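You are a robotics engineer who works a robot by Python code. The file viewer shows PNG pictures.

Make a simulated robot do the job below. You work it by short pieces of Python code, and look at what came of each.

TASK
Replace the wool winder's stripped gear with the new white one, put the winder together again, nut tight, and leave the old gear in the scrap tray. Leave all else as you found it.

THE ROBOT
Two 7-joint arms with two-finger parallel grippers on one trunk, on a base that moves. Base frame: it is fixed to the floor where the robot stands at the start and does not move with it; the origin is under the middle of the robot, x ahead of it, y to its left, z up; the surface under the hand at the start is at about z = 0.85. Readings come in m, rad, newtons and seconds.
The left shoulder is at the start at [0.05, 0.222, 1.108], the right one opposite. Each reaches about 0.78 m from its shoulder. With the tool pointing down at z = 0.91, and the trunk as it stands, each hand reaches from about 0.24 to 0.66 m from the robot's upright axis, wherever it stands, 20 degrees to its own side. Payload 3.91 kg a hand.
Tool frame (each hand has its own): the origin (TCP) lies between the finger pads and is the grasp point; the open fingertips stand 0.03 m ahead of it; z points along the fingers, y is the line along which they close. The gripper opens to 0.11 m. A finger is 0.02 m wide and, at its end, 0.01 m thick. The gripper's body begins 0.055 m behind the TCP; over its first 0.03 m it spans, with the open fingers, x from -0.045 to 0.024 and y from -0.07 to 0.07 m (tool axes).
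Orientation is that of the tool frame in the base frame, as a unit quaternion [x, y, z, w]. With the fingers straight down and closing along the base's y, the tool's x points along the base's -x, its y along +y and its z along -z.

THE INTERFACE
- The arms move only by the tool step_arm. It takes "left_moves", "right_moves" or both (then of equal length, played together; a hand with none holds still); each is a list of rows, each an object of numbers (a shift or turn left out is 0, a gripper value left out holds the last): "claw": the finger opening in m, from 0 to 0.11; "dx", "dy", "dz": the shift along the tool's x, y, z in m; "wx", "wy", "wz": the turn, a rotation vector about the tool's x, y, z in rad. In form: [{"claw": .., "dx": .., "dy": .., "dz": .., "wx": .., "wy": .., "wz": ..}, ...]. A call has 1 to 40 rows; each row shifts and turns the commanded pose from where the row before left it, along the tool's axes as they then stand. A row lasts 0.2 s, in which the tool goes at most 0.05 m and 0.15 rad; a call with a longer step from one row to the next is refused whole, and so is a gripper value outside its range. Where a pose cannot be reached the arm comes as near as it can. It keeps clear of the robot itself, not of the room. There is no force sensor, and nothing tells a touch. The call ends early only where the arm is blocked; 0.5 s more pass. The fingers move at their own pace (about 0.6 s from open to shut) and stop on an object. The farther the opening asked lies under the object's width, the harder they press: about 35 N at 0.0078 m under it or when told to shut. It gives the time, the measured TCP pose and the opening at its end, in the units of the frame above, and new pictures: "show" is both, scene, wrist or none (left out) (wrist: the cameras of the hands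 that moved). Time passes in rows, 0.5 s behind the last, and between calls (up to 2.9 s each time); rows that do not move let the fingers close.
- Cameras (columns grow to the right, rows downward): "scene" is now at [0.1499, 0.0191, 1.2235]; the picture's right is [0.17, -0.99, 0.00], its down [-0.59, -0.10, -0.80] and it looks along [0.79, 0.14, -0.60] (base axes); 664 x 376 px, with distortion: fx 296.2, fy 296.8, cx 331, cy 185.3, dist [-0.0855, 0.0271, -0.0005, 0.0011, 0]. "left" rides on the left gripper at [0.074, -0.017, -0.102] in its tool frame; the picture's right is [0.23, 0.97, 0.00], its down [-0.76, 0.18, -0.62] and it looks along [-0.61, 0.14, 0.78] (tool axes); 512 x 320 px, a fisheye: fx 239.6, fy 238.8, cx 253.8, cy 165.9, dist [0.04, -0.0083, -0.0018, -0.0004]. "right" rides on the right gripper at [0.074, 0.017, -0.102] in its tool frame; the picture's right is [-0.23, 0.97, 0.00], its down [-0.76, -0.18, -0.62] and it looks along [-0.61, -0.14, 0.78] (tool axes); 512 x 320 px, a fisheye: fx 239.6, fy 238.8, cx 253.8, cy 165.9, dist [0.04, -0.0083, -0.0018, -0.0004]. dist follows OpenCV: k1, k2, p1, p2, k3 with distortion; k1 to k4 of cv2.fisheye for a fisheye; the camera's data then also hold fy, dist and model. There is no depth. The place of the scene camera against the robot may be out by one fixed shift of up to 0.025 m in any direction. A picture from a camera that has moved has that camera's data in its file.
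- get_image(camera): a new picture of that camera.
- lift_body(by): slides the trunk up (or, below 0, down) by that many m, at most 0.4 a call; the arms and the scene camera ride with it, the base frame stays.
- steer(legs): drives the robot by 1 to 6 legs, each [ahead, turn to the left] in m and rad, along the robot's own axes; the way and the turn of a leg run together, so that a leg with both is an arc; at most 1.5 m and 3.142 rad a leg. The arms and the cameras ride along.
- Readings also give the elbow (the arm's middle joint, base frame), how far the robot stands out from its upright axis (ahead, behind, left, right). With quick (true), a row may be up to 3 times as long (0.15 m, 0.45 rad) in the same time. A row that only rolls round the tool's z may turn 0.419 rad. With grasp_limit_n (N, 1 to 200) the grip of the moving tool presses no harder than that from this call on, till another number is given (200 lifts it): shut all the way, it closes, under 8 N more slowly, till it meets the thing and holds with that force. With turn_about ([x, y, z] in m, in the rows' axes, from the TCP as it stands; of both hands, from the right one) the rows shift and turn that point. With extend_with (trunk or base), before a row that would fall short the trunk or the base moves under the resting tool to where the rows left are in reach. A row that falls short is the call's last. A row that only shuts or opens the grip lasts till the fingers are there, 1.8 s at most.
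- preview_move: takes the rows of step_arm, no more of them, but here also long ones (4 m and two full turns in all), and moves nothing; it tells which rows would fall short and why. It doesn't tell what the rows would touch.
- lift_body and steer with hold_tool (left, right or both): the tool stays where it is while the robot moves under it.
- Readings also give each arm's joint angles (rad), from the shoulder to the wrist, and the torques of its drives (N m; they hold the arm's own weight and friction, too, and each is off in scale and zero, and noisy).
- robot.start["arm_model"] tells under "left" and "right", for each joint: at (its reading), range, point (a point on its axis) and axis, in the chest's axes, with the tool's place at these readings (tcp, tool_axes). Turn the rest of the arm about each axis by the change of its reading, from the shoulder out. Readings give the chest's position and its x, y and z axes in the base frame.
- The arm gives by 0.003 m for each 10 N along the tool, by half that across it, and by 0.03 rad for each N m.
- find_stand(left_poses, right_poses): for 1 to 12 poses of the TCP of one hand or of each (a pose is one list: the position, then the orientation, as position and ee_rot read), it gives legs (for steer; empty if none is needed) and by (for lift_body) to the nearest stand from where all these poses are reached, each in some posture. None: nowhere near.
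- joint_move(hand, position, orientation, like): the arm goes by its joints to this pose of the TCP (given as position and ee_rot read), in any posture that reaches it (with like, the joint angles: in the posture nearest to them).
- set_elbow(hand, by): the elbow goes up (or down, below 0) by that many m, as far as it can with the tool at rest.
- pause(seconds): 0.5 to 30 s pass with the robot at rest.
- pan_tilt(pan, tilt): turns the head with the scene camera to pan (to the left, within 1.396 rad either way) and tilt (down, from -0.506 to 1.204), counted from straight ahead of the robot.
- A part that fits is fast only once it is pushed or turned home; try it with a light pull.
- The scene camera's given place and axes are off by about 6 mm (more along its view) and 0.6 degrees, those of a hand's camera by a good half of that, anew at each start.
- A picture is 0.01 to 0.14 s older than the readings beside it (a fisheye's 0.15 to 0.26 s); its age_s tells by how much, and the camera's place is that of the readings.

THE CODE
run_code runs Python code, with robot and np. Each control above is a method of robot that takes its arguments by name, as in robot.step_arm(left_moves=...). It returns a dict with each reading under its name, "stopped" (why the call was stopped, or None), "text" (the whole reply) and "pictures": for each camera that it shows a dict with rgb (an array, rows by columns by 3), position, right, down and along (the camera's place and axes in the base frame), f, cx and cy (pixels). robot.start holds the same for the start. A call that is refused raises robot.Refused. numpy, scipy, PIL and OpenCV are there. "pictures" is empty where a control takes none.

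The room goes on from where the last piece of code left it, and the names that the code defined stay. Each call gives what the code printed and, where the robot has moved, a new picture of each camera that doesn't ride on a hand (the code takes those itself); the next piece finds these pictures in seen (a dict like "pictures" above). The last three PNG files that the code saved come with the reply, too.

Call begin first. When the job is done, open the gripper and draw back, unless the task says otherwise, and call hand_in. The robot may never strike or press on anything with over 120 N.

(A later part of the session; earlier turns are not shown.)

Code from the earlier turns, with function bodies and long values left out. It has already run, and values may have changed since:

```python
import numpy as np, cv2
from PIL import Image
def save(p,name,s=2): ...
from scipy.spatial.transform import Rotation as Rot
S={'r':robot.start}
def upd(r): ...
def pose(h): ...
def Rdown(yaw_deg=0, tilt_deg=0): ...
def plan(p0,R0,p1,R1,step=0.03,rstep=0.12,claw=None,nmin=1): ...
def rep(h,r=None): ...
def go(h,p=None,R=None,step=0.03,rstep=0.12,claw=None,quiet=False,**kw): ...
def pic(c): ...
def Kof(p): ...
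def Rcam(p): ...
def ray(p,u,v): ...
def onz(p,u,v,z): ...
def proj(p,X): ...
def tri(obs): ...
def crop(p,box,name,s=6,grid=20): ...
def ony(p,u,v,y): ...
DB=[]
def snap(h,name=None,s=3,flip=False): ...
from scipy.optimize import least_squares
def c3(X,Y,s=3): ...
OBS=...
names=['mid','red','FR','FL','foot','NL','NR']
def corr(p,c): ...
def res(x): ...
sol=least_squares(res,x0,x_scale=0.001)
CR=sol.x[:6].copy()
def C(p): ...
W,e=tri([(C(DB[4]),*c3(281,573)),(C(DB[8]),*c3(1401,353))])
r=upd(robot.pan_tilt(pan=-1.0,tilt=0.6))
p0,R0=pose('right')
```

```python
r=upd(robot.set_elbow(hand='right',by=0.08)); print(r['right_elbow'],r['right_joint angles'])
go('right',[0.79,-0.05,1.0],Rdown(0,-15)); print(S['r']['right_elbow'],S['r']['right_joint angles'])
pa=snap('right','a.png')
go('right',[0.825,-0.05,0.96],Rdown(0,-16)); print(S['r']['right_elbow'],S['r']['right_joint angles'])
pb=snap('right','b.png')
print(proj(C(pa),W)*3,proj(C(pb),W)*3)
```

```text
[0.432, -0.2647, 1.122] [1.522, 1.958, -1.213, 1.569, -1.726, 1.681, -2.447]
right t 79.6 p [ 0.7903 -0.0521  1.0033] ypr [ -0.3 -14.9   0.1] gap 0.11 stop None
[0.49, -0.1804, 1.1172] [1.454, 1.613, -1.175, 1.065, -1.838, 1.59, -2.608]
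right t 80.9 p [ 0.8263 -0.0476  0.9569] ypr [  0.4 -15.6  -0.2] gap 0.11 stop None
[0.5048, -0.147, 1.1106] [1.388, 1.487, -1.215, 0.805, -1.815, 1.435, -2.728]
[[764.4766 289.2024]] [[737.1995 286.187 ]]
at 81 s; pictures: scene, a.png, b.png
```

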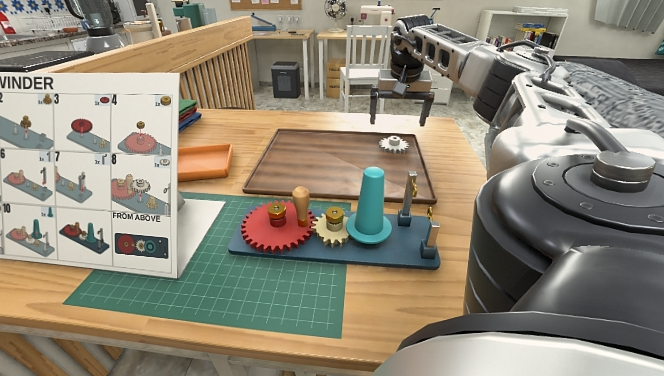

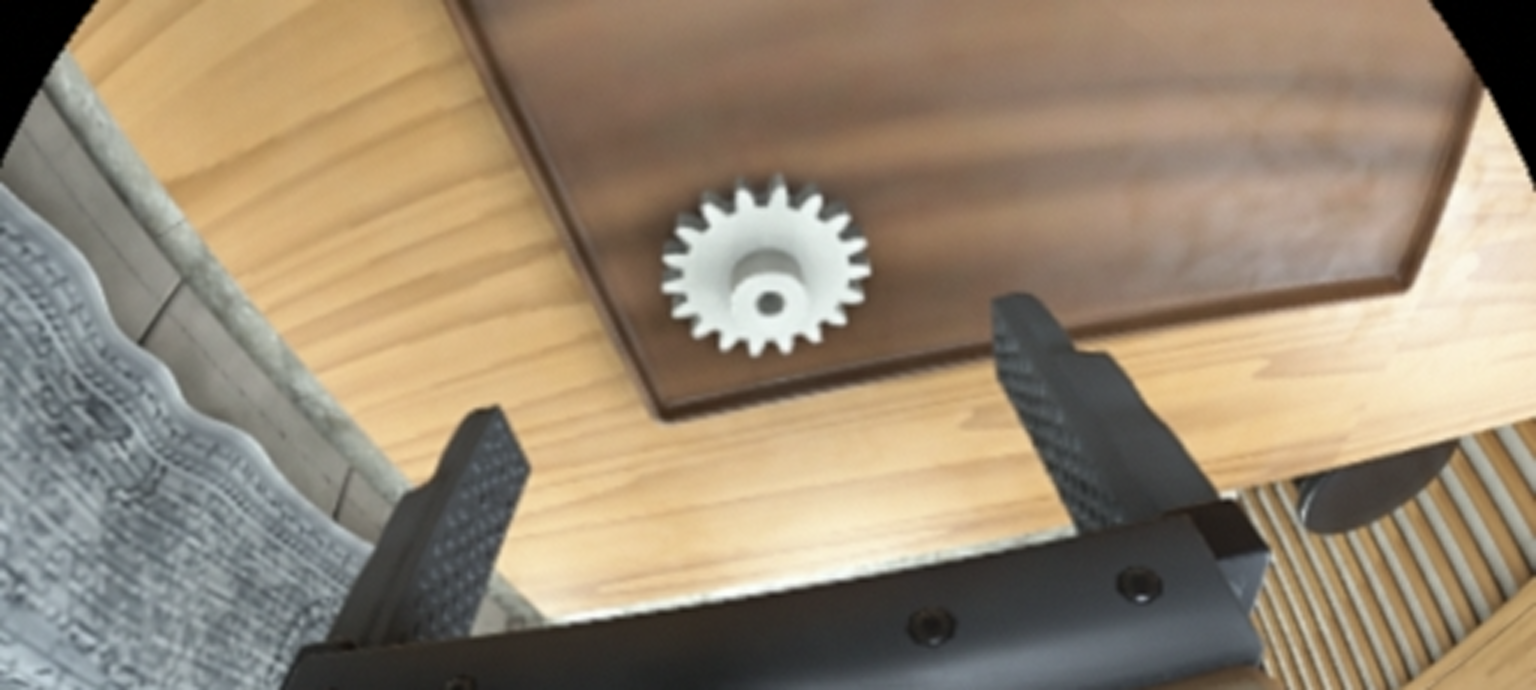

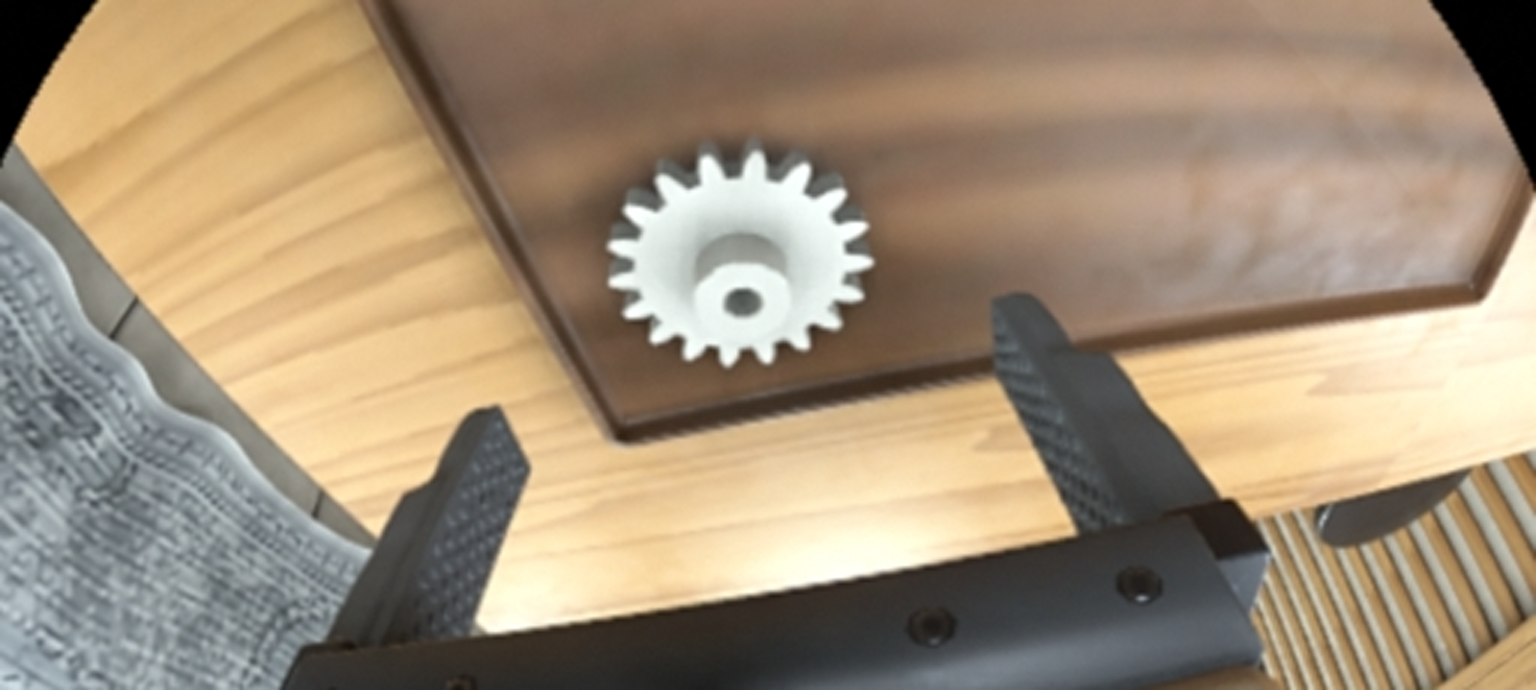

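```python
go('right',[0.80,0.02,0.96],Rdown(-15,-16)); print(S['r']['right_elbow'],S['r']['right_joint angles'])
pc=snap('right','a.png')
def tool2cam(p,X):
    # project tool-frame points with nominal mount + fitted correction
    q=dict(p); q['position']=np.array([0.0752,0.0172,-0.1018]); 
    q['right'],q['down'],q['along']=np.array([[-0.2268,0.9739,0.0],[-0.7614,-0.1773,-0.6236],[-0.6073,-0.1414,0.7818]])
    return proj(corr(q,CR),X)
ms=np.array([p['tR'].inv().apply(p['position']-p['tp']) for p in DB if p['cam']=='right']); print(ms.mean(0),ms.std(0))
mR=np.array([p['tR'].inv().apply(Rcam(p)) for p in DB if p['cam']=='right']); print(mR.mean(0),mR.std(0))
print(tool2cam(pc,[[x,y,0.03] for y in (-0.055,0.055) for x in (-0.01,0.01)])*3+1)
crop(pc,(130,80,380,200),'b.png',6)
```

```text
right t 82.4 p [0.7983 0.0209 0.9606] ypr [-15.1 -16.3   0.2] gap 0.11 stop None
[0.5106, -0.1276, 1.1049] [1.389, 1.417, -1.21, 0.983, -1.923, 1.532, -2.225]
[ 0.0746  0.0168 -0.1016] [0.001  0.0012 0.0008]
[[-0.2279  0.9737 -0.0001]
 [-0.7615 -0.1783 -0.6232]
 [-0.6068 -0.1419  0.7821]] [[0.0011 0.0003 0.0015]
 [0.0006 0.0013 0.0008]
 [0.0008 0.0014 0.0007]]
[[ 527.9384  486.1372]
 [ 491.9727  417.4507]
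 [1000.2308  390.7827]
 [ 994.5351  307.6093]]
at 83 s; pictures: scene, a.png, b.png
```

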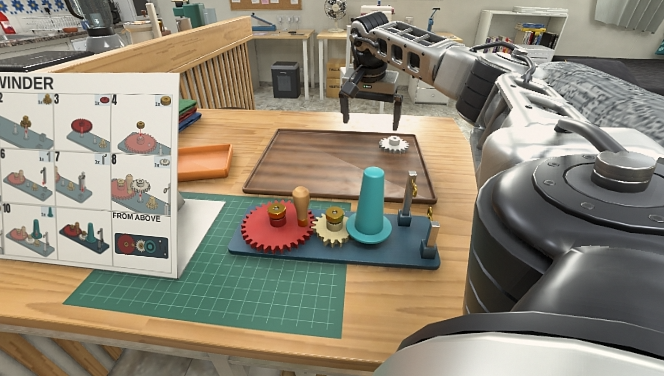

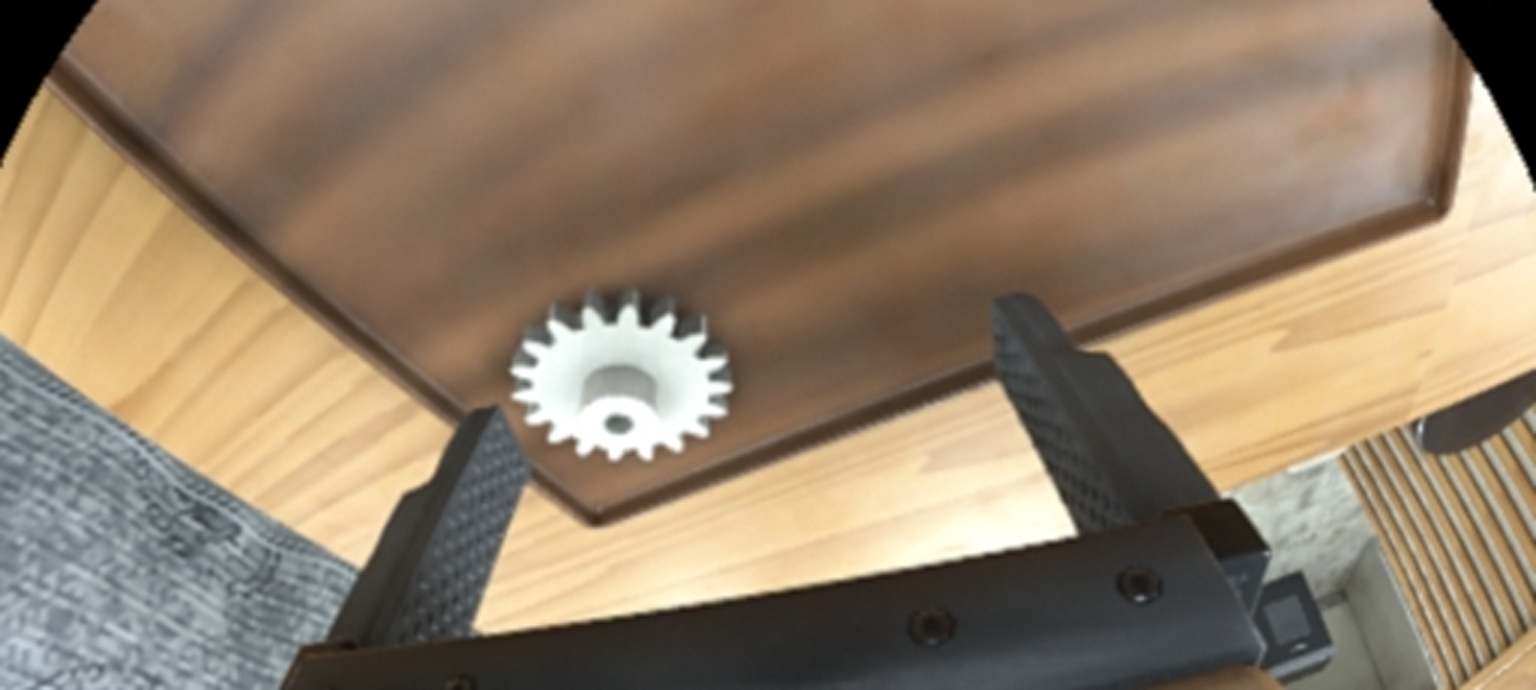

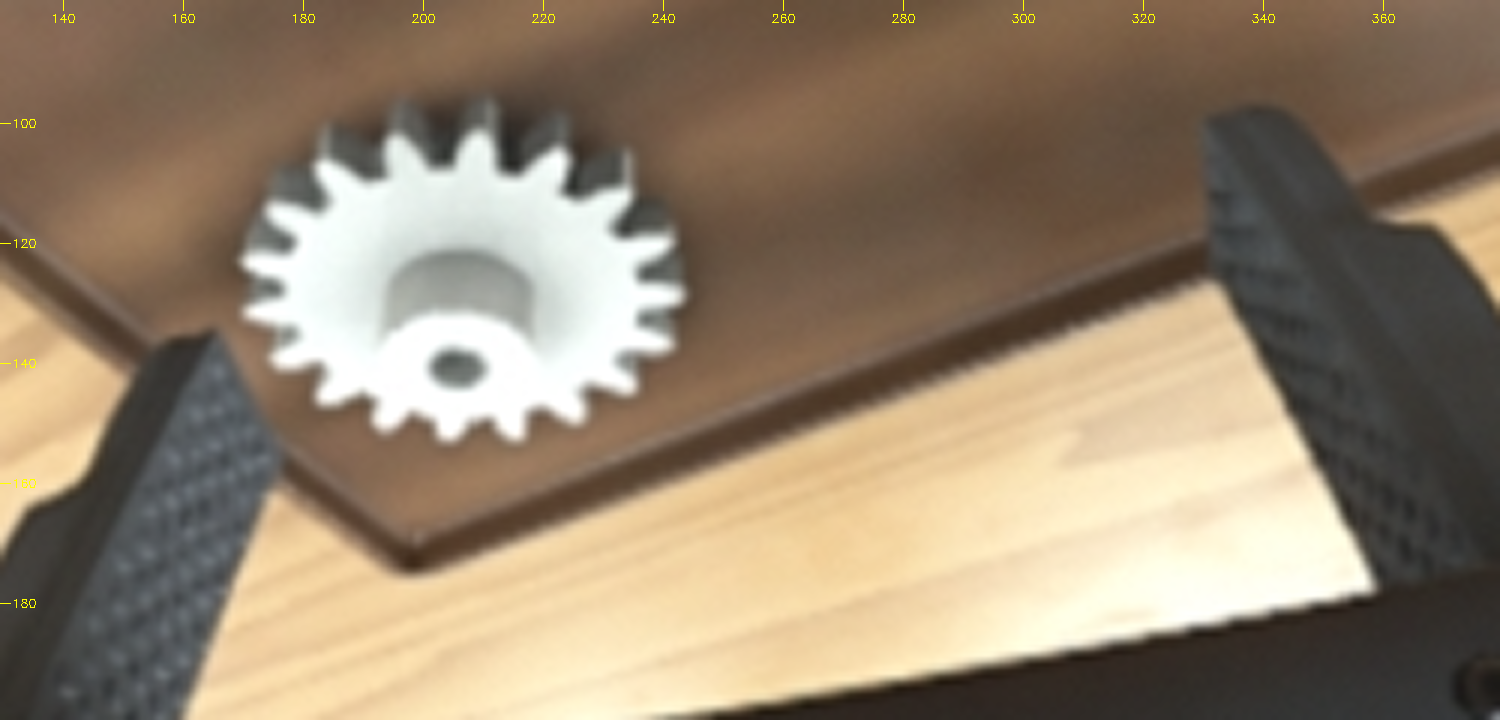

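```python
def ortho(M):
    U,_,Vt=np.linalg.svd(M); return U@Vt
MN={'right':(np.array([0.0743,0.0170,-0.1018]),ortho(mR.mean(0)))}
MN['left']=(MN['right'][0]*[1,-1,1],ortho(mR.mean(0)*np.array([[-1,1,-1],[1,-1,1],[1,-1,1]])))
print(MN['left'])
def toolpose(p):
    t,M=MN[p['cam']]
    Rc=Rot.from_matrix(ortho(Rcam(p).T@M))
    R=Rot.concatenate([Rc,p['tR']]).mean()
    return (p['position']-R.apply(t)+p['tp'])/2,R
MC={'right':CR.copy(),'left':np.zeros(6)}
def camat(p,tp,tR,c=None):
    t,M=MN[p['cam']]; c=MC[p['cam']] if c is None else c
    q=dict(p); q['position']=tp+tR.apply(t); q['right'],q['down'],q['along']=tR.apply(M)
    return corr(q,c)
def C(p,c=None):
    if p['cam']=='scene': return p
    return camat(p,*toolpose(p),c)
def T(p,c=None): return camat(p,np.zeros(3),Rot.identity(),c)
FT=[(176.3,155.3),(165.3,134.6),(331.8,125.8),(330.5,99.3)]
ids=sorted(OBS)
def res(x):
    c=x[:6]; hw=x[6]; X=x[7:7+21].reshape(-1,3); D=x[28:].reshape(-1,6); out=[]
    for k,i in enumerate(ids):
        tp,tR=toolpose(DB[i]); q=camat(DB[i],tp+D[k,:3],Rot.from_rotvec(D[k,3:])*tR,c)
        for n,uv in OBS[i].items(): out+=list((proj(q,X[names.index(n)])[0]-c3(*uv))/0.4)
    f=(proj(T(DB[1],c),[[a,y,0.03] for y in (-0.055,0.055) for a in (-hw,hw)])-FT).ravel()/0.6
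    return np.r_[out,(D[:,:3]/0.0005).ravel(),(D[:,3:]/0.0012).ravel(),c[:3]/0.004,c[3:]/0.006,f]
x0=np.r_[CR,0.01,sol.x[6:27],np.zeros(6*len(ids))]
sol2=least_squares(res,x0,x_scale=0.001)
print(sol2.x[:7]); print(sol2.x[7:28].reshape(-1,3)); print(np.std(sol2.fun), sol2.fun[-8:]*0.6)
MC['right']=sol2.x[:6].copy()
print('cam in tool',T(DB[1])['position'])
print('white',tri([(C(pa),*c3(769,302)),(C(pb),*c3(742,301)),(C(pc),*c3(618,423))]))
print('white old',tri([(C(DB[4]),*c3(281,573)),(C(DB[8]),*c3(1401,353))]))
```

```text
(array([ 0.0743, -0.017 , -0.1018]), array([[ 0.2279,  0.9737,  0.0001],
       [-0.7615,  0.1783, -0.6232],
       [-0.6068,  0.1419,  0.7821]]))
[ 0.0037  0.001  -0.003  -0.0039  0.0062  0.0007  0.0094]
[[0.5028 0.0768 0.907 ]
 [0.5025 0.1719 0.9067]
 [0.5997 0.0538 0.8548]
 [0.6006 0.4504 0.8477]
 [0.5742 0.2991 0.8553]
 [0.3284 0.4398 0.8548]
 [0.3294 0.0528 0.8541]]
0.511259822647856 [-0.1351  0.6417  0.0678 -0.2602 -0.0101 -0.4132 -0.3147  0.2724]
cam in tool [ 0.0745  0.0208 -0.1047]
white (array([ 0.8518, -0.0509,  0.8761]), [0.0004, 0.0003, 0.0002])
white old (array([ 0.845 , -0.0463,  0.8799]), [0.0003, 0.0003])
at 83 s; pictures: none, as the robot has not moved
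```

```python
Wh=tri([(C(pa),*c3(769,302)),(C(pb),*c3(742,301)),(C(pc),*c3(618,423))])[0]
def circ(c,r,z,n=72):
    a=np.linspace(0,2*np.pi,n,endpoint=False); return np.stack([c[0]+r*np.cos(a),c[1]+r*np.sin(a),np.full(n,z)],1)
def overlay(p,curves,name,box=None,s=8,q=None,pad=12):
    q=q or C(p); U=[proj(q,c) for c in curves]
    if box is None:
        A=np.vstack(U); H,Wd=p['rgb'].shape[:2]
        box=(max(0,int(A[:,0].min())-pad),max(0,int(A[:,1].min())-pad),min(Wd,int(A[:,0].max())+pad),min(H,int(A[:,1].max())+pad))
    x0,y0,x1,y1=box
    im=cv2.resize(np.ascontiguousarray(p['rgb'][y0:y1,x0:x1]),None,fx=s,fy=s,interpolation=cv2.INTER_CUBIC)
    cols=[(255,0,0),(0,255,0),(0,0,255),(255,0,255),(0,255,255),(255,255,0)]
    for k,u in enumerate(U):
        for a in u: cv2.circle(im,(int(round((a[0]-x0+.5)*s-.5)),int(round((a[1]-y0+.5)*s-.5))),1,cols[k%6],-1)
    if name: Image.fromarray(im).save(name)
    return im
def hcat(ims,name):
    H=max(i.shape[0] for i in ims)
    Image.fromarray(np.hstack([np.pad(i,((0,H-i.shape[0]),(0,4),(0,0))) for i in ims])).save(name)
cv=[circ(Wh,0.0045,Wh[2]),circ(Wh,0.013,Wh[2]),circ(Wh,0.013,Wh[2]-0.014),circ(Wh,0.0375,Wh[2]-0.014),circ(Wh,0.0375,Wh[2]-0.024)]
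hcat([overlay(p,cv,None,s=7) for p in (pb,pc)],'a.png')
```

```text
at 83 s; pictures: a.png
```

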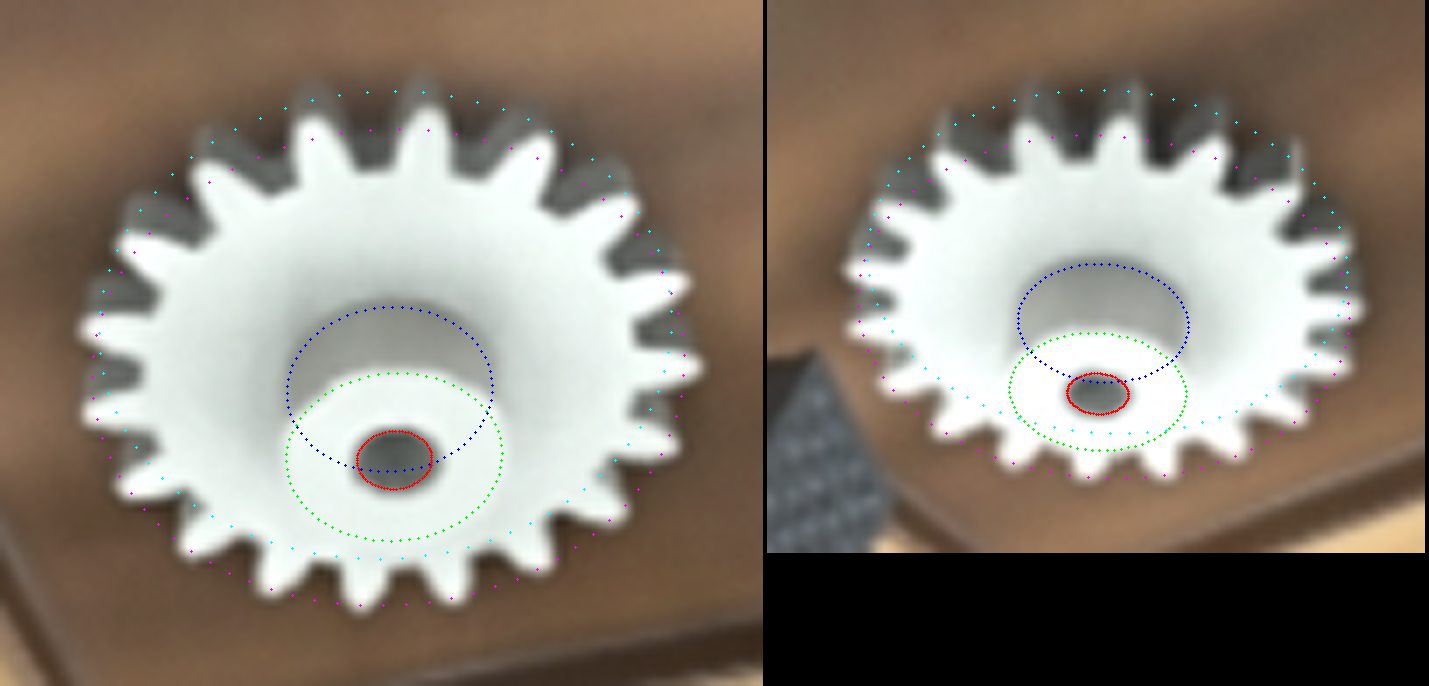

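```python
Rg=Rdown(0,-15)
tg=np.array([Wh[0],Wh[1],0.8735])-Rg.apply([0,0,0.026])
go('right',tg+[-0.005,0,0.04],Rg,claw=0.06)
go('right',tg+[0,0,0.012],Rg,step=0.015)
p=snap('right'); print(S['r']['right_elbow'],tg)
q=C(p); tp,tR=toolpose(p)
hcat([overlay(p,cv+[tp+tR.apply([[x,y,0.03] for y in (-0.03,0,0.03) for x in (-0.0094,0,0.0094)])],None,s=7,pad=25)],'a.png')
```

```text
right t 84.0 p [ 0.8424 -0.0493  0.9384] ypr [  0.  -14.8   0. ] gap 0.06 stop None
right t 84.8 p [ 0.8441 -0.051   0.9115] ypr [ -0.1 -14.8  -0.1] gap 0.06 stop None
[0.511, -0.114, 1.0955] [ 0.8451 -0.0509  0.8986]
at 85 s; pictures: scene, a.png
```

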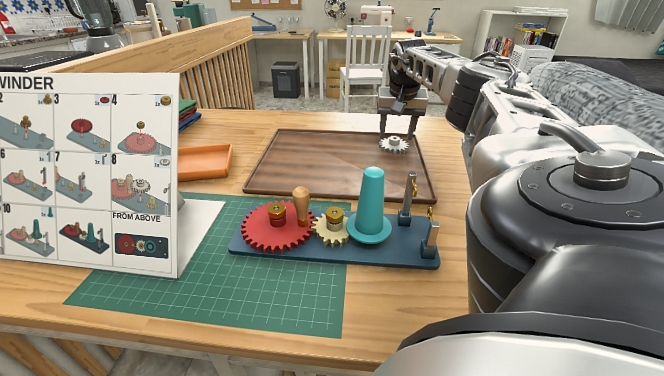

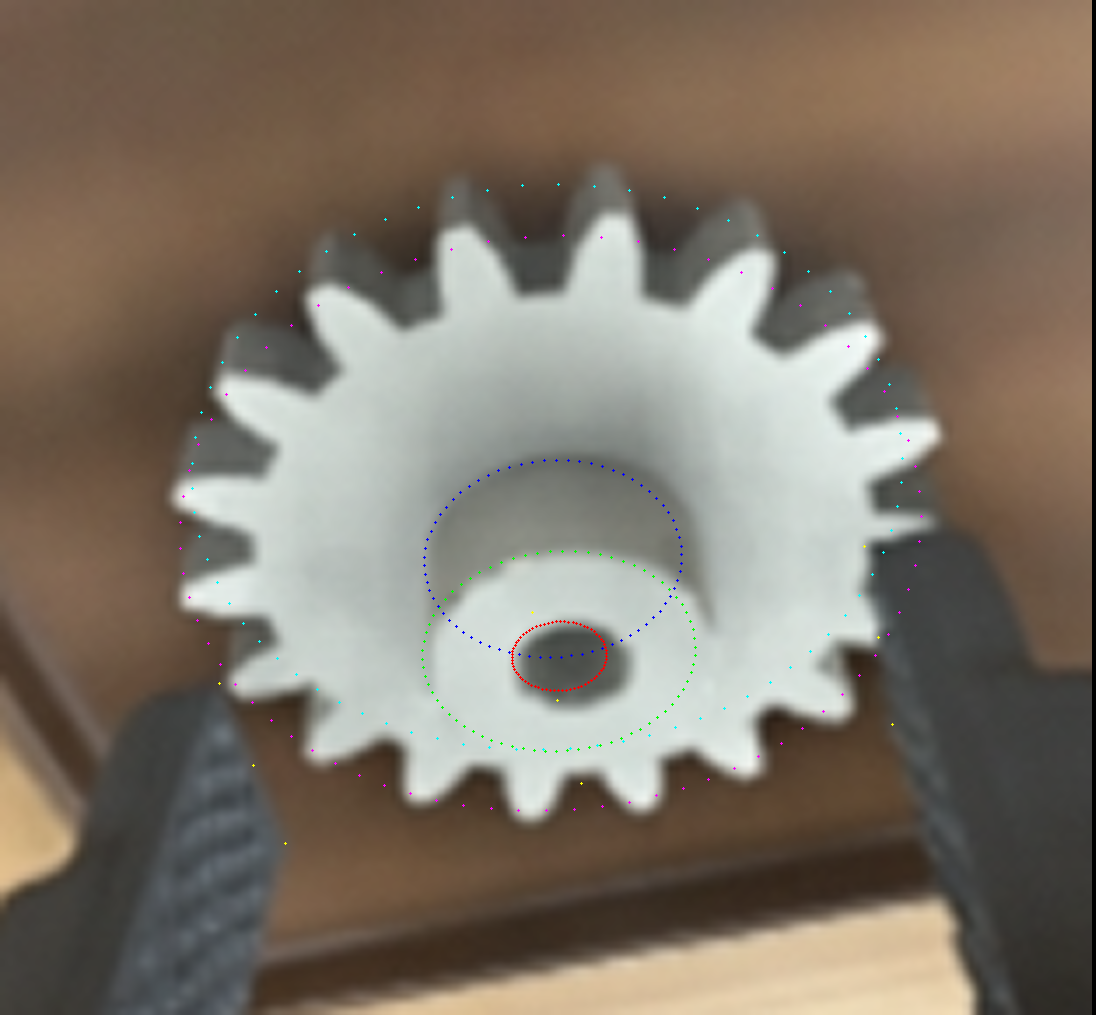

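```python
def grip(h,w,n=1,**kw):
    r=upd(robot.step_arm(**{h+'_moves':[dict(claw=w)]*n},**kw)); rep(h); return r
go('right',tg+[0,0.001,0],Rg,step=0.008)
grip('right',0.0,grasp_limit_n=25)
p1=snap('right')
go('right',tg+[-0.01,0.001,0.04],Rg,step=0.015)
p2=snap('right')
hcat([overlay(p,[np.zeros((1,3))],None,box=(170,50,340,200),s=4) for p in (p1,p2)],'a.png')
```

```text
right t 86.1 p [ 0.8433 -0.0511  0.8971] ypr [ -0.1 -15.2   0. ] gap 0.06 stop None
right t 87.4 p [ 0.8435 -0.051   0.897 ] ypr [ -0.1 -15.3   0. ] gap 0.0271 stop None
right t 89.0 p [ 0.837  -0.0499  0.9387] ypr [ -0.1 -14.8  -0.1] gap 0.0271 stop None
at 89 s; pictures: scene, a.png
```

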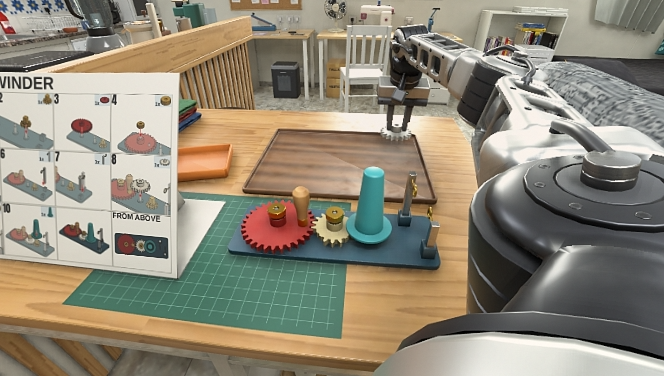

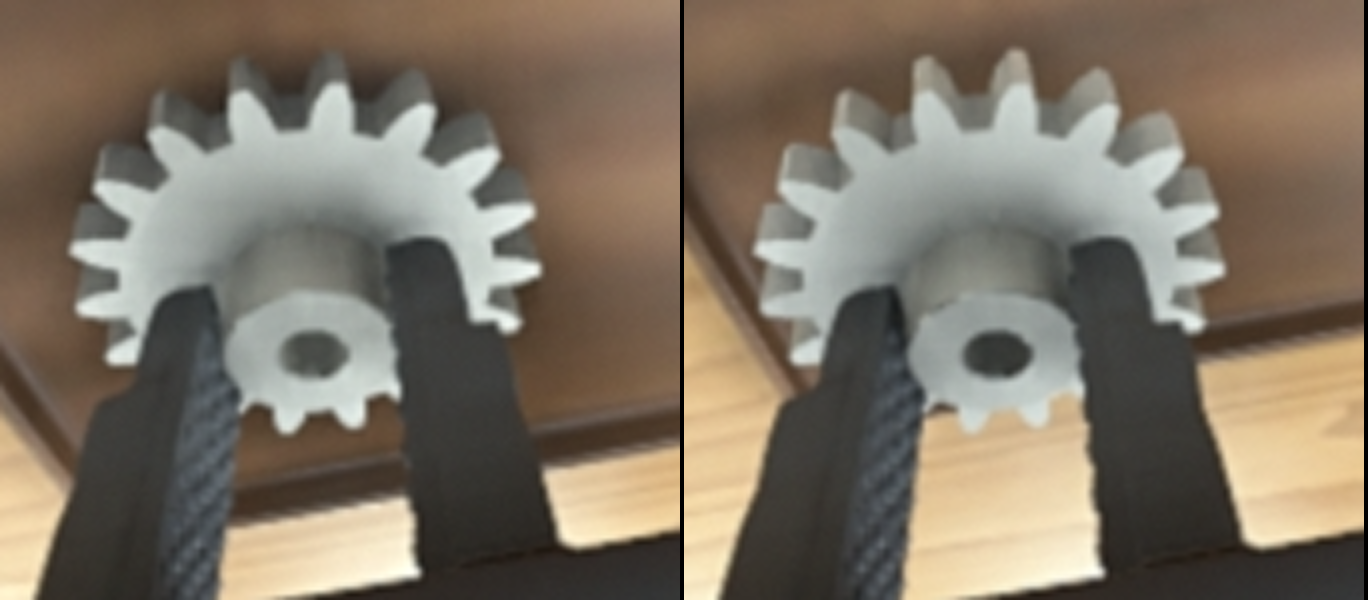

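```python
go('right',[0.76,-0.15,0.97],Rg); print(S['r']['right_elbow'],S['r']['right_joint angles'])
p0,R0=pose('right')
print(robot.preview_move(right_moves=plan(p0,R0,[0.56,-0.17,0.95],Rg)+plan([0.56,-0.17,0.95],Rg,[0.56,-0.17,0.894],Rg))['text'])
go('right',[0.56,-0.17,0.95],Rg); print(S['r']['right_elbow'],S['r']['right_joint angles'])
snap('right','a.png')
```

```text
right t 91.0 p [ 0.7597 -0.1502  0.9691] ypr [  0.5 -14.8  -0.1] gap 0.0271 stop None
[0.4422, -0.2546, 1.1347] [1.342, 1.923, -1.321, 1.239, -1.62, 1.393, -2.705]
every row is in reach
right t 92.9 p [ 0.5602 -0.1676  0.9514] ypr [ -0.2 -15.2   0.4] gap 0.0271 stop None
[0.2814, -0.3433, 1.1539] [1.372, 2.555, -1.447, 2.155, -1.602, 1.288, -2.391]
at 93 s; pictures: scene, a.png
```

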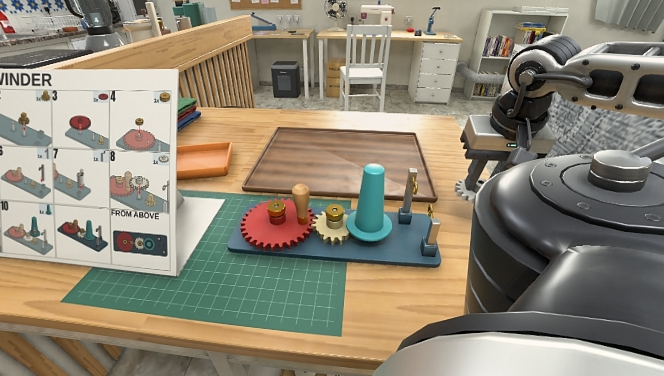

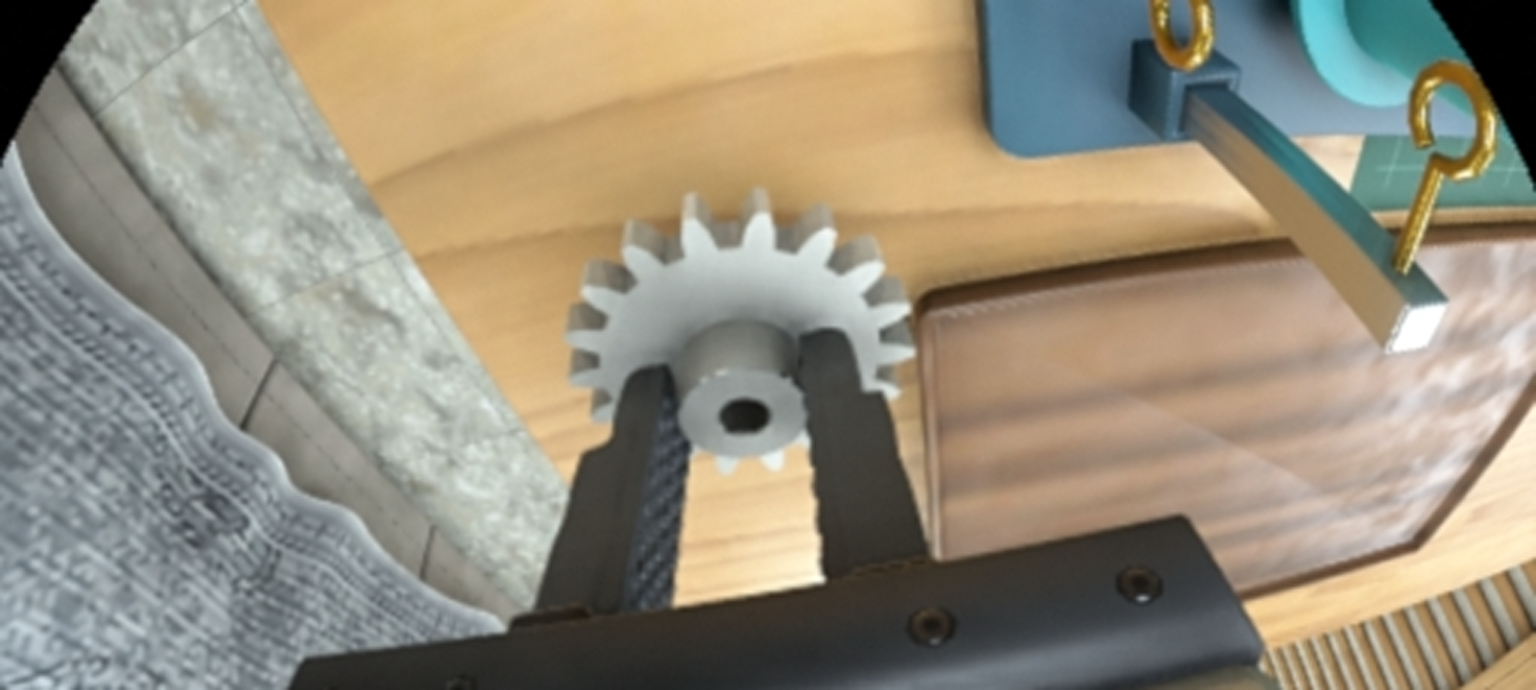

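```python
go('right',[0.56,-0.17,0.905],Rg,step=0.02)
go('right',[0.56,-0.17,0.8945],Rg,step=0.005)
p1=snap('right')
grip('right',0.06)
p2=snap('right')
go('right',[0.56,-0.17,0.95],Rg,step=0.02)
go('right',[0.62,-0.15,1.05],Rg)
hcat([overlay(p,[np.zeros((1,3))],None,box=(170,50,340,200),s=4) for p in (p1,p2)],'a.png')
print(S['r']['right_elbow'],S['r']['right_joint angles'])
```

```text
right t 94.4 p [ 0.5587 -0.1686  0.9027] ypr [ -0.1 -15.4  -0.1] gap 0.0271 stop None
right t 95.2 p [ 0.5607 -0.173   0.8944] ypr [ -0.1 -14.7  -0.3] gap 0.0271 stop None
right t 96.2 p [ 0.5609 -0.173   0.8945] ypr [ -0.1 -14.8  -0.3] gap 0.0603 stop None
right t 97.8 p [ 0.559  -0.172   0.9525] ypr [  0.3 -14.8   0.2] gap 0.0603 stop None
right t 99.1 p [ 0.6187 -0.1488  1.0491] ypr [ -0.3 -14.7   0.3] gap 0.0603 stop None
[0.3444, -0.3157, 1.1717] [1.257, 2.335, -1.075, 1.847, -1.449, 1.56, -2.45]
at 99 s; pictures: scene, a.png
```

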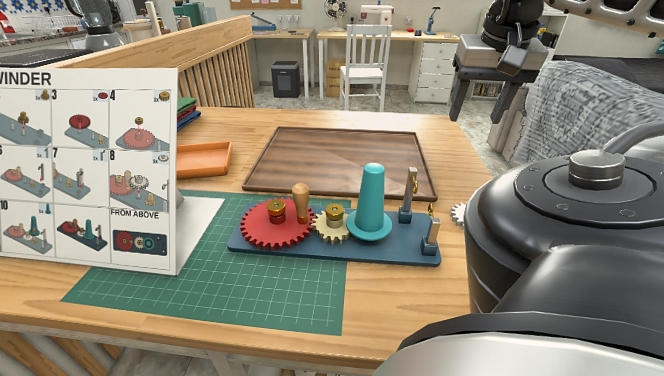

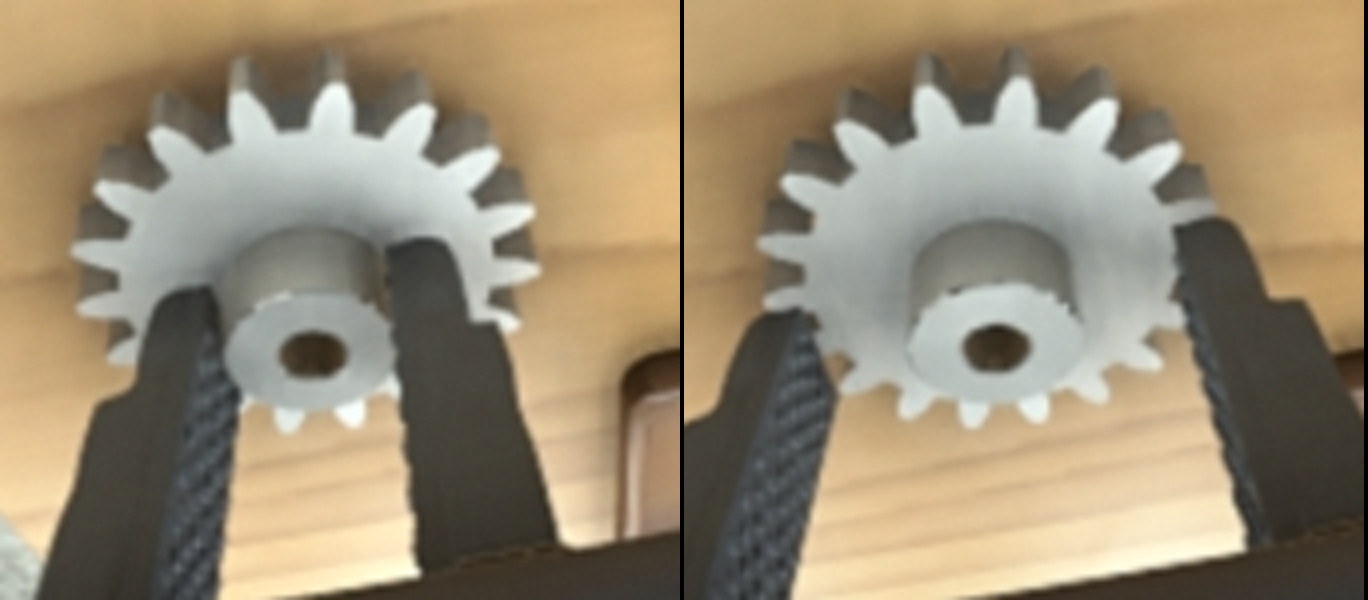

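```python
go('right',[0.62,0.0,1.07],Rdown(15,-15))
go('right',[0.66,0.17,1.04],Rdown(55,-25)); print(S['r']['right_elbow'],S['r']['right_joint angles'])
po=snap('right','a.png')
p0,R0=pose('right')
for yaw,t in [(60,-15),(60,-25),(70,-35)]:
    Rr=Rdown(yaw,t)
    print(robot.preview_move(right_moves=plan(p0,R0,[0.70,0.40,0.96],Rr)+plan([0.70,0.40,0.96],Rr,[0.70,0.40,0.90],Rr))['text'])
```

```text
right t 100.7 p [0.6226 0.0021 1.069 ] ypr [ 14.9 -14.9  -0.3] gap 0.0603 stop None
right t 102.5 p [0.6587 0.1682 1.0406] ypr [ 55.2 -25.3  -0. ] gap 0.0603 stop None
[0.505, -0.1391, 1.0995] [1.08, 1.457, -0.677, 1.613, -1.724, 1.553, -2.894]
right hand would fall short: row 6, 7, 8, 9 (row 6: joint 7 at its end (1 is at the shoulder); short by 0.017 m and 0.017 rad; no clear posture reaches the last pose from here; it does with the base 0.1 m ahead and 0.0 to the left; it does with the tool turned by [0.454, -0.262, 0.0] rad about the base axes; with extend_with the robot looks for a place from which the rows are in reach)
right hand would fall short: row 7, 8, 9 (row 7: joint 7 at its end (1 is at the shoulder); short by 0.011 m and 0.0 rad; another posture of the arm reaches the last pose; with extend_with the robot looks for a place from which the rows are in reach)
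right hand would fall short: row 5, 6, 7, 8, 9 (row 5: joint 7 at its end (1 is at the shoulder); short by 0.005 m and 0.017 rad; another posture of the arm reaches the last pose; with extend_with the robot looks for a place from which the rows are in reach)
at 103 s; pictures: scene, a.png
```

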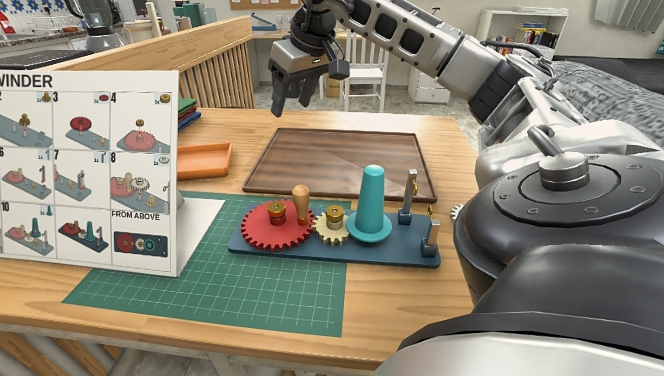

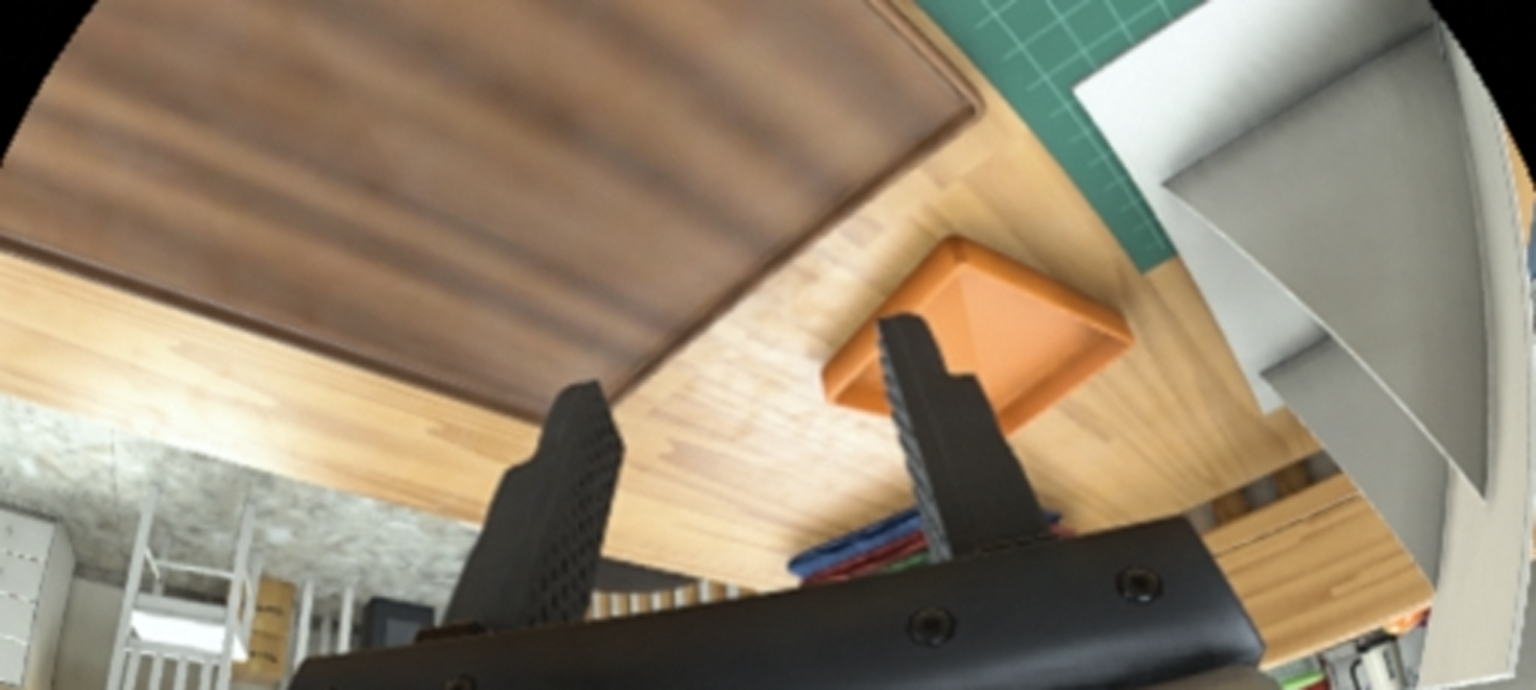

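```python
print([onz(C(po),*c3(*b),0.872) for b in [(952,238),(1132,335),(826,380)]])
go('right',[0.62,0.10,1.08],Rdown(30,-10))
go('right',[0.52,0.12,1.08],Rdown(10,0)); print(S['r']['right_elbow'],S['r']['right_joint angles'])
r=upd(robot.steer(legs=[[0,-0.76]])); print(r['stopped'],r['text'])
r=upd(robot.pan_tilt(pan=-0.25,tilt=0.75))
```

```text
[array([0.662 , 0.3185, 0.872 ]), array([0.6276, 0.4652, 0.872 ]), array([0.7732, 0.3545, 0.872 ])]
right t 104.5 p [0.6212 0.0996 1.0792] ypr [ 30.4 -10.1  -0.1] gap 0.0603 stop None
right t 105.9 p [0.5176 0.1212 1.0812] ypr [9.8 0.1 0. ] gap 0.0603 stop None
[0.5083, -0.1392, 1.1468] [1.99, 1.442, -1.504, 1.881, -1.358, 2.011, -1.712]
None clock: 108.4
left_position: [0.1583, 0.4418, 1.1492]
left_ee_rot: [-0.18, 0.984, -0.005, 0.005]
left_finger_gap: 0.1098
left_joint angles: [2.918, 1.302, -2.286, 1.963, 2.098, -1.993, 0.668]
left_joint torques: [5.58, -7.44, 5.44, -2.14, 0.05, -0.03, -0.02]
left_elbow: [-0.096, 0.501, 1.2103]
right_position: [0.4606, -0.2683, 1.0808]
right_ee_rot: [0.289, 0.957, 0.001, 0.001]
right_finger_gap: 0.0603
right_joint angles: [1.986, 1.445, -1.497, 1.88, -1.358, 2.009, -1.719]
right_joint torques: [6.85, -4.08, 5.38, -1.16, -0.02, 0.06, -0.04]
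right_elbow: [0.2682, -0.4487, 1.1433]
trunk travel left (down, up): [-0.362, 0.121]
robot x, y, heading: [-0.0012, -0.0009, 0.351]
stands out: [0.4, 0.293, 0.573, 0.574]
chest position: [-0.0005, -0.0015, 1.1209]
chest axes: [[0.9393, 0.3432, -0.0001], [-0.3432, 0.9393, -0.0002], [0.0, 0.0002, 1.0]]
head pan, tilt: [-1.0, 0.6]
at 110 s; pictures: scene
```

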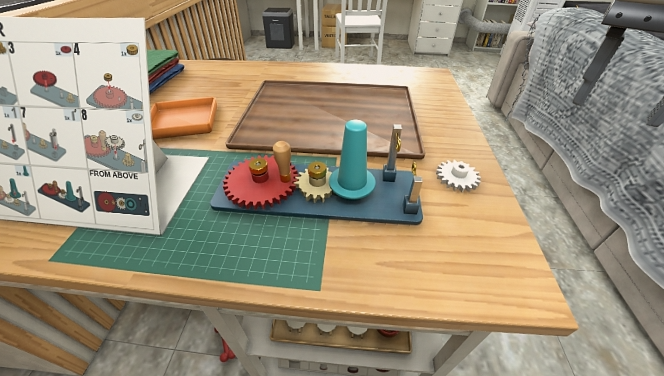

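```python
i0=len(DB)
views=[([0.48,-0.05,1.07],0,0),([0.50,0.076,1.04],0,0),([0.50,0.076,1.04],45,0),([0.40,0.12,1.0],0,0),([0.38,0.14,0.96],0,15),([0.40,0.10,1.02],-30,-20),
([0.50,0.076,1.04],-45,0),([0.50,0.076,1.04],-90,0),([0.50,0.076,1.04],-135,0),([0.50,0.076,1.04],-180,0),([0.42,0.12,1.04],-180,0),([0.46,0.10,1.04],-225,0),([0.50,0.076,1.04],-255,0)]
p0,R0=pose('right'); prevyaw=-33
for tgt,yaw,t in views:
    r=go('right',tgt,Rdown(yaw,t),rstep=0.15,claw=0.11)
    if np.linalg.norm(pose('right')[0]-tgt)>0.006 or r['stopped']: print('short',r['text']); break
    snap('right')
print(S['r']['right_joint angles'],S['r']['right_elbow'])
ims=[p['rgb'][:220] for p in DB[i0:]]
while len(ims)%3: ims.append(ims[0]*0)
Image.fromarray(np.vstack([np.hstack(ims[i:i+3]) for i in range(0,len(ims),3)])).save('a.png')
print(i0,len(DB))
```

```text
right t 111.9 p [ 0.4807 -0.052   1.0706] ypr [ 0.1 -0.   0.1] gap 0.1097 stop None
right t 113.8 p [0.5015 0.0771 1.0397] ypr [0.  0.1 0. ] gap 0.1097 stop None
right t 115.8 p [0.4984 0.0775 1.0407] ypr [44.9  0.   0. ] gap 0.1097 stop None
right t 118.2 p [0.3987 0.1195 1.0026] ypr [-0.1  0.1 -0.3] gap 0.1097 stop None
right t 119.5 p [0.3807 0.1391 0.9591] ypr [ 0.1 15.3  0.3] gap 0.1097 stop None
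right t 121.7 p [0.4013 0.1012 1.0188] ypr [-29.9 -20.    0.1] gap 0.1097 stop None
right t 123.4 p [0.4988 0.0736 1.0386] ypr [-45.    0.1  -0.4] gap 0.1097 stop None
right t 125.5 p [0.5005 0.0787 1.0405] ypr [-90.2  -0.2   0.2] gap 0.1097 stop None
right t 127.5 p [0.4998 0.0753 1.0402] ypr [-135.    -0.3    0.1] gap 0.1097 stop None
right t 129.5 p [0.5002 0.0761 1.0416] ypr [179.7  -0.   -0.2] gap 0.1097 stop None
right t 131.2 p [0.4191 0.1194 1.0377] ypr [180.    0.1  -0.2] gap 0.1097 stop None
right t 133.4 p [0.4607 0.0997 1.0422] ypr [134.8  -0.1   0. ] gap 0.1097 stop None
right t 135.1 p [0.4998 0.0761 1.0392] ypr [104.6   0.   -0.2] gap 0.1097 stop None
[2.072, 0.375, -1.939, 1.375, -1.084, 1.506, 2.559] [0.3908, -0.1887, 1.2379]
21 34
at 136 s; pictures: scene, a.png
```

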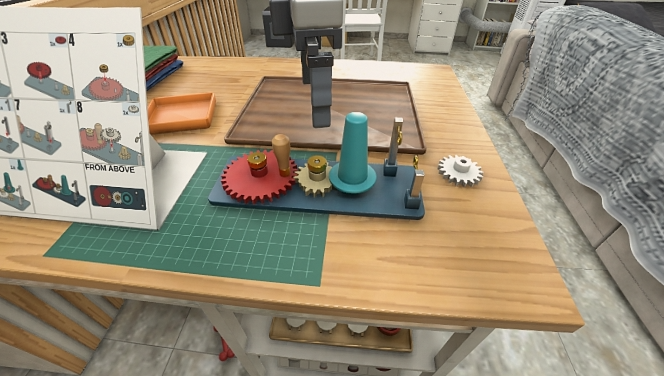

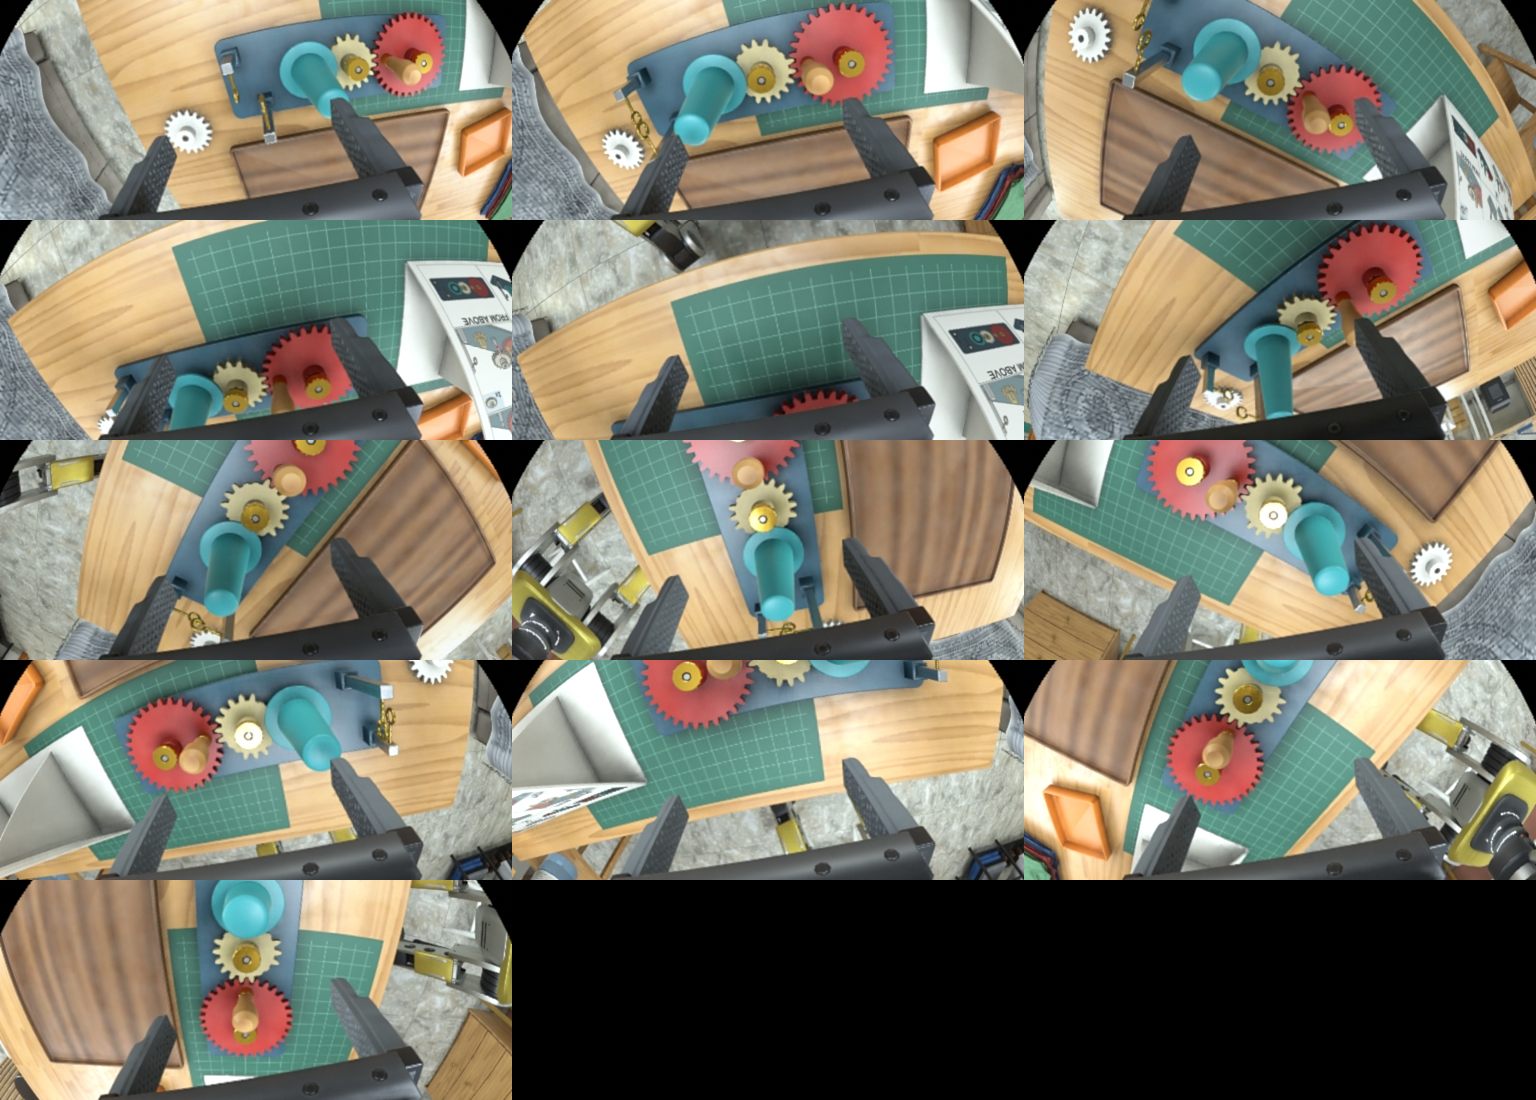

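```python
def rect(q,z,x0,x1,y0,y1,res=0.0005,img=None):
    # top view: rows = -x, cols = -y
    xs=np.arange(x1,x0,-res); ys=np.arange(y1,y0,-res)
    X,Y=np.meshgrid(xs,ys,indexing='ij')
    U=proj(q,np.stack([X.ravel(),Y.ravel(),np.full(X.size,z)],1)).astype(np.float32).reshape(len(xs),len(ys),2)
    return cv2.remap(np.ascontiguousarray(q['rgb'] if img is None else img),U[...,0],U[...,1],cv2.INTER_CUBIC),xs,ys
ims=[rect(C(DB[i]),0.852,0.31,0.62,0.03,0.40)[0] for i in (22,24,30,32)]
Image.fromarray(np.vstack([np.hstack(ims[:2]),np.hstack(ims[2:])])).save('a.png')
```

```text
at 136 s; pictures: a.png
```

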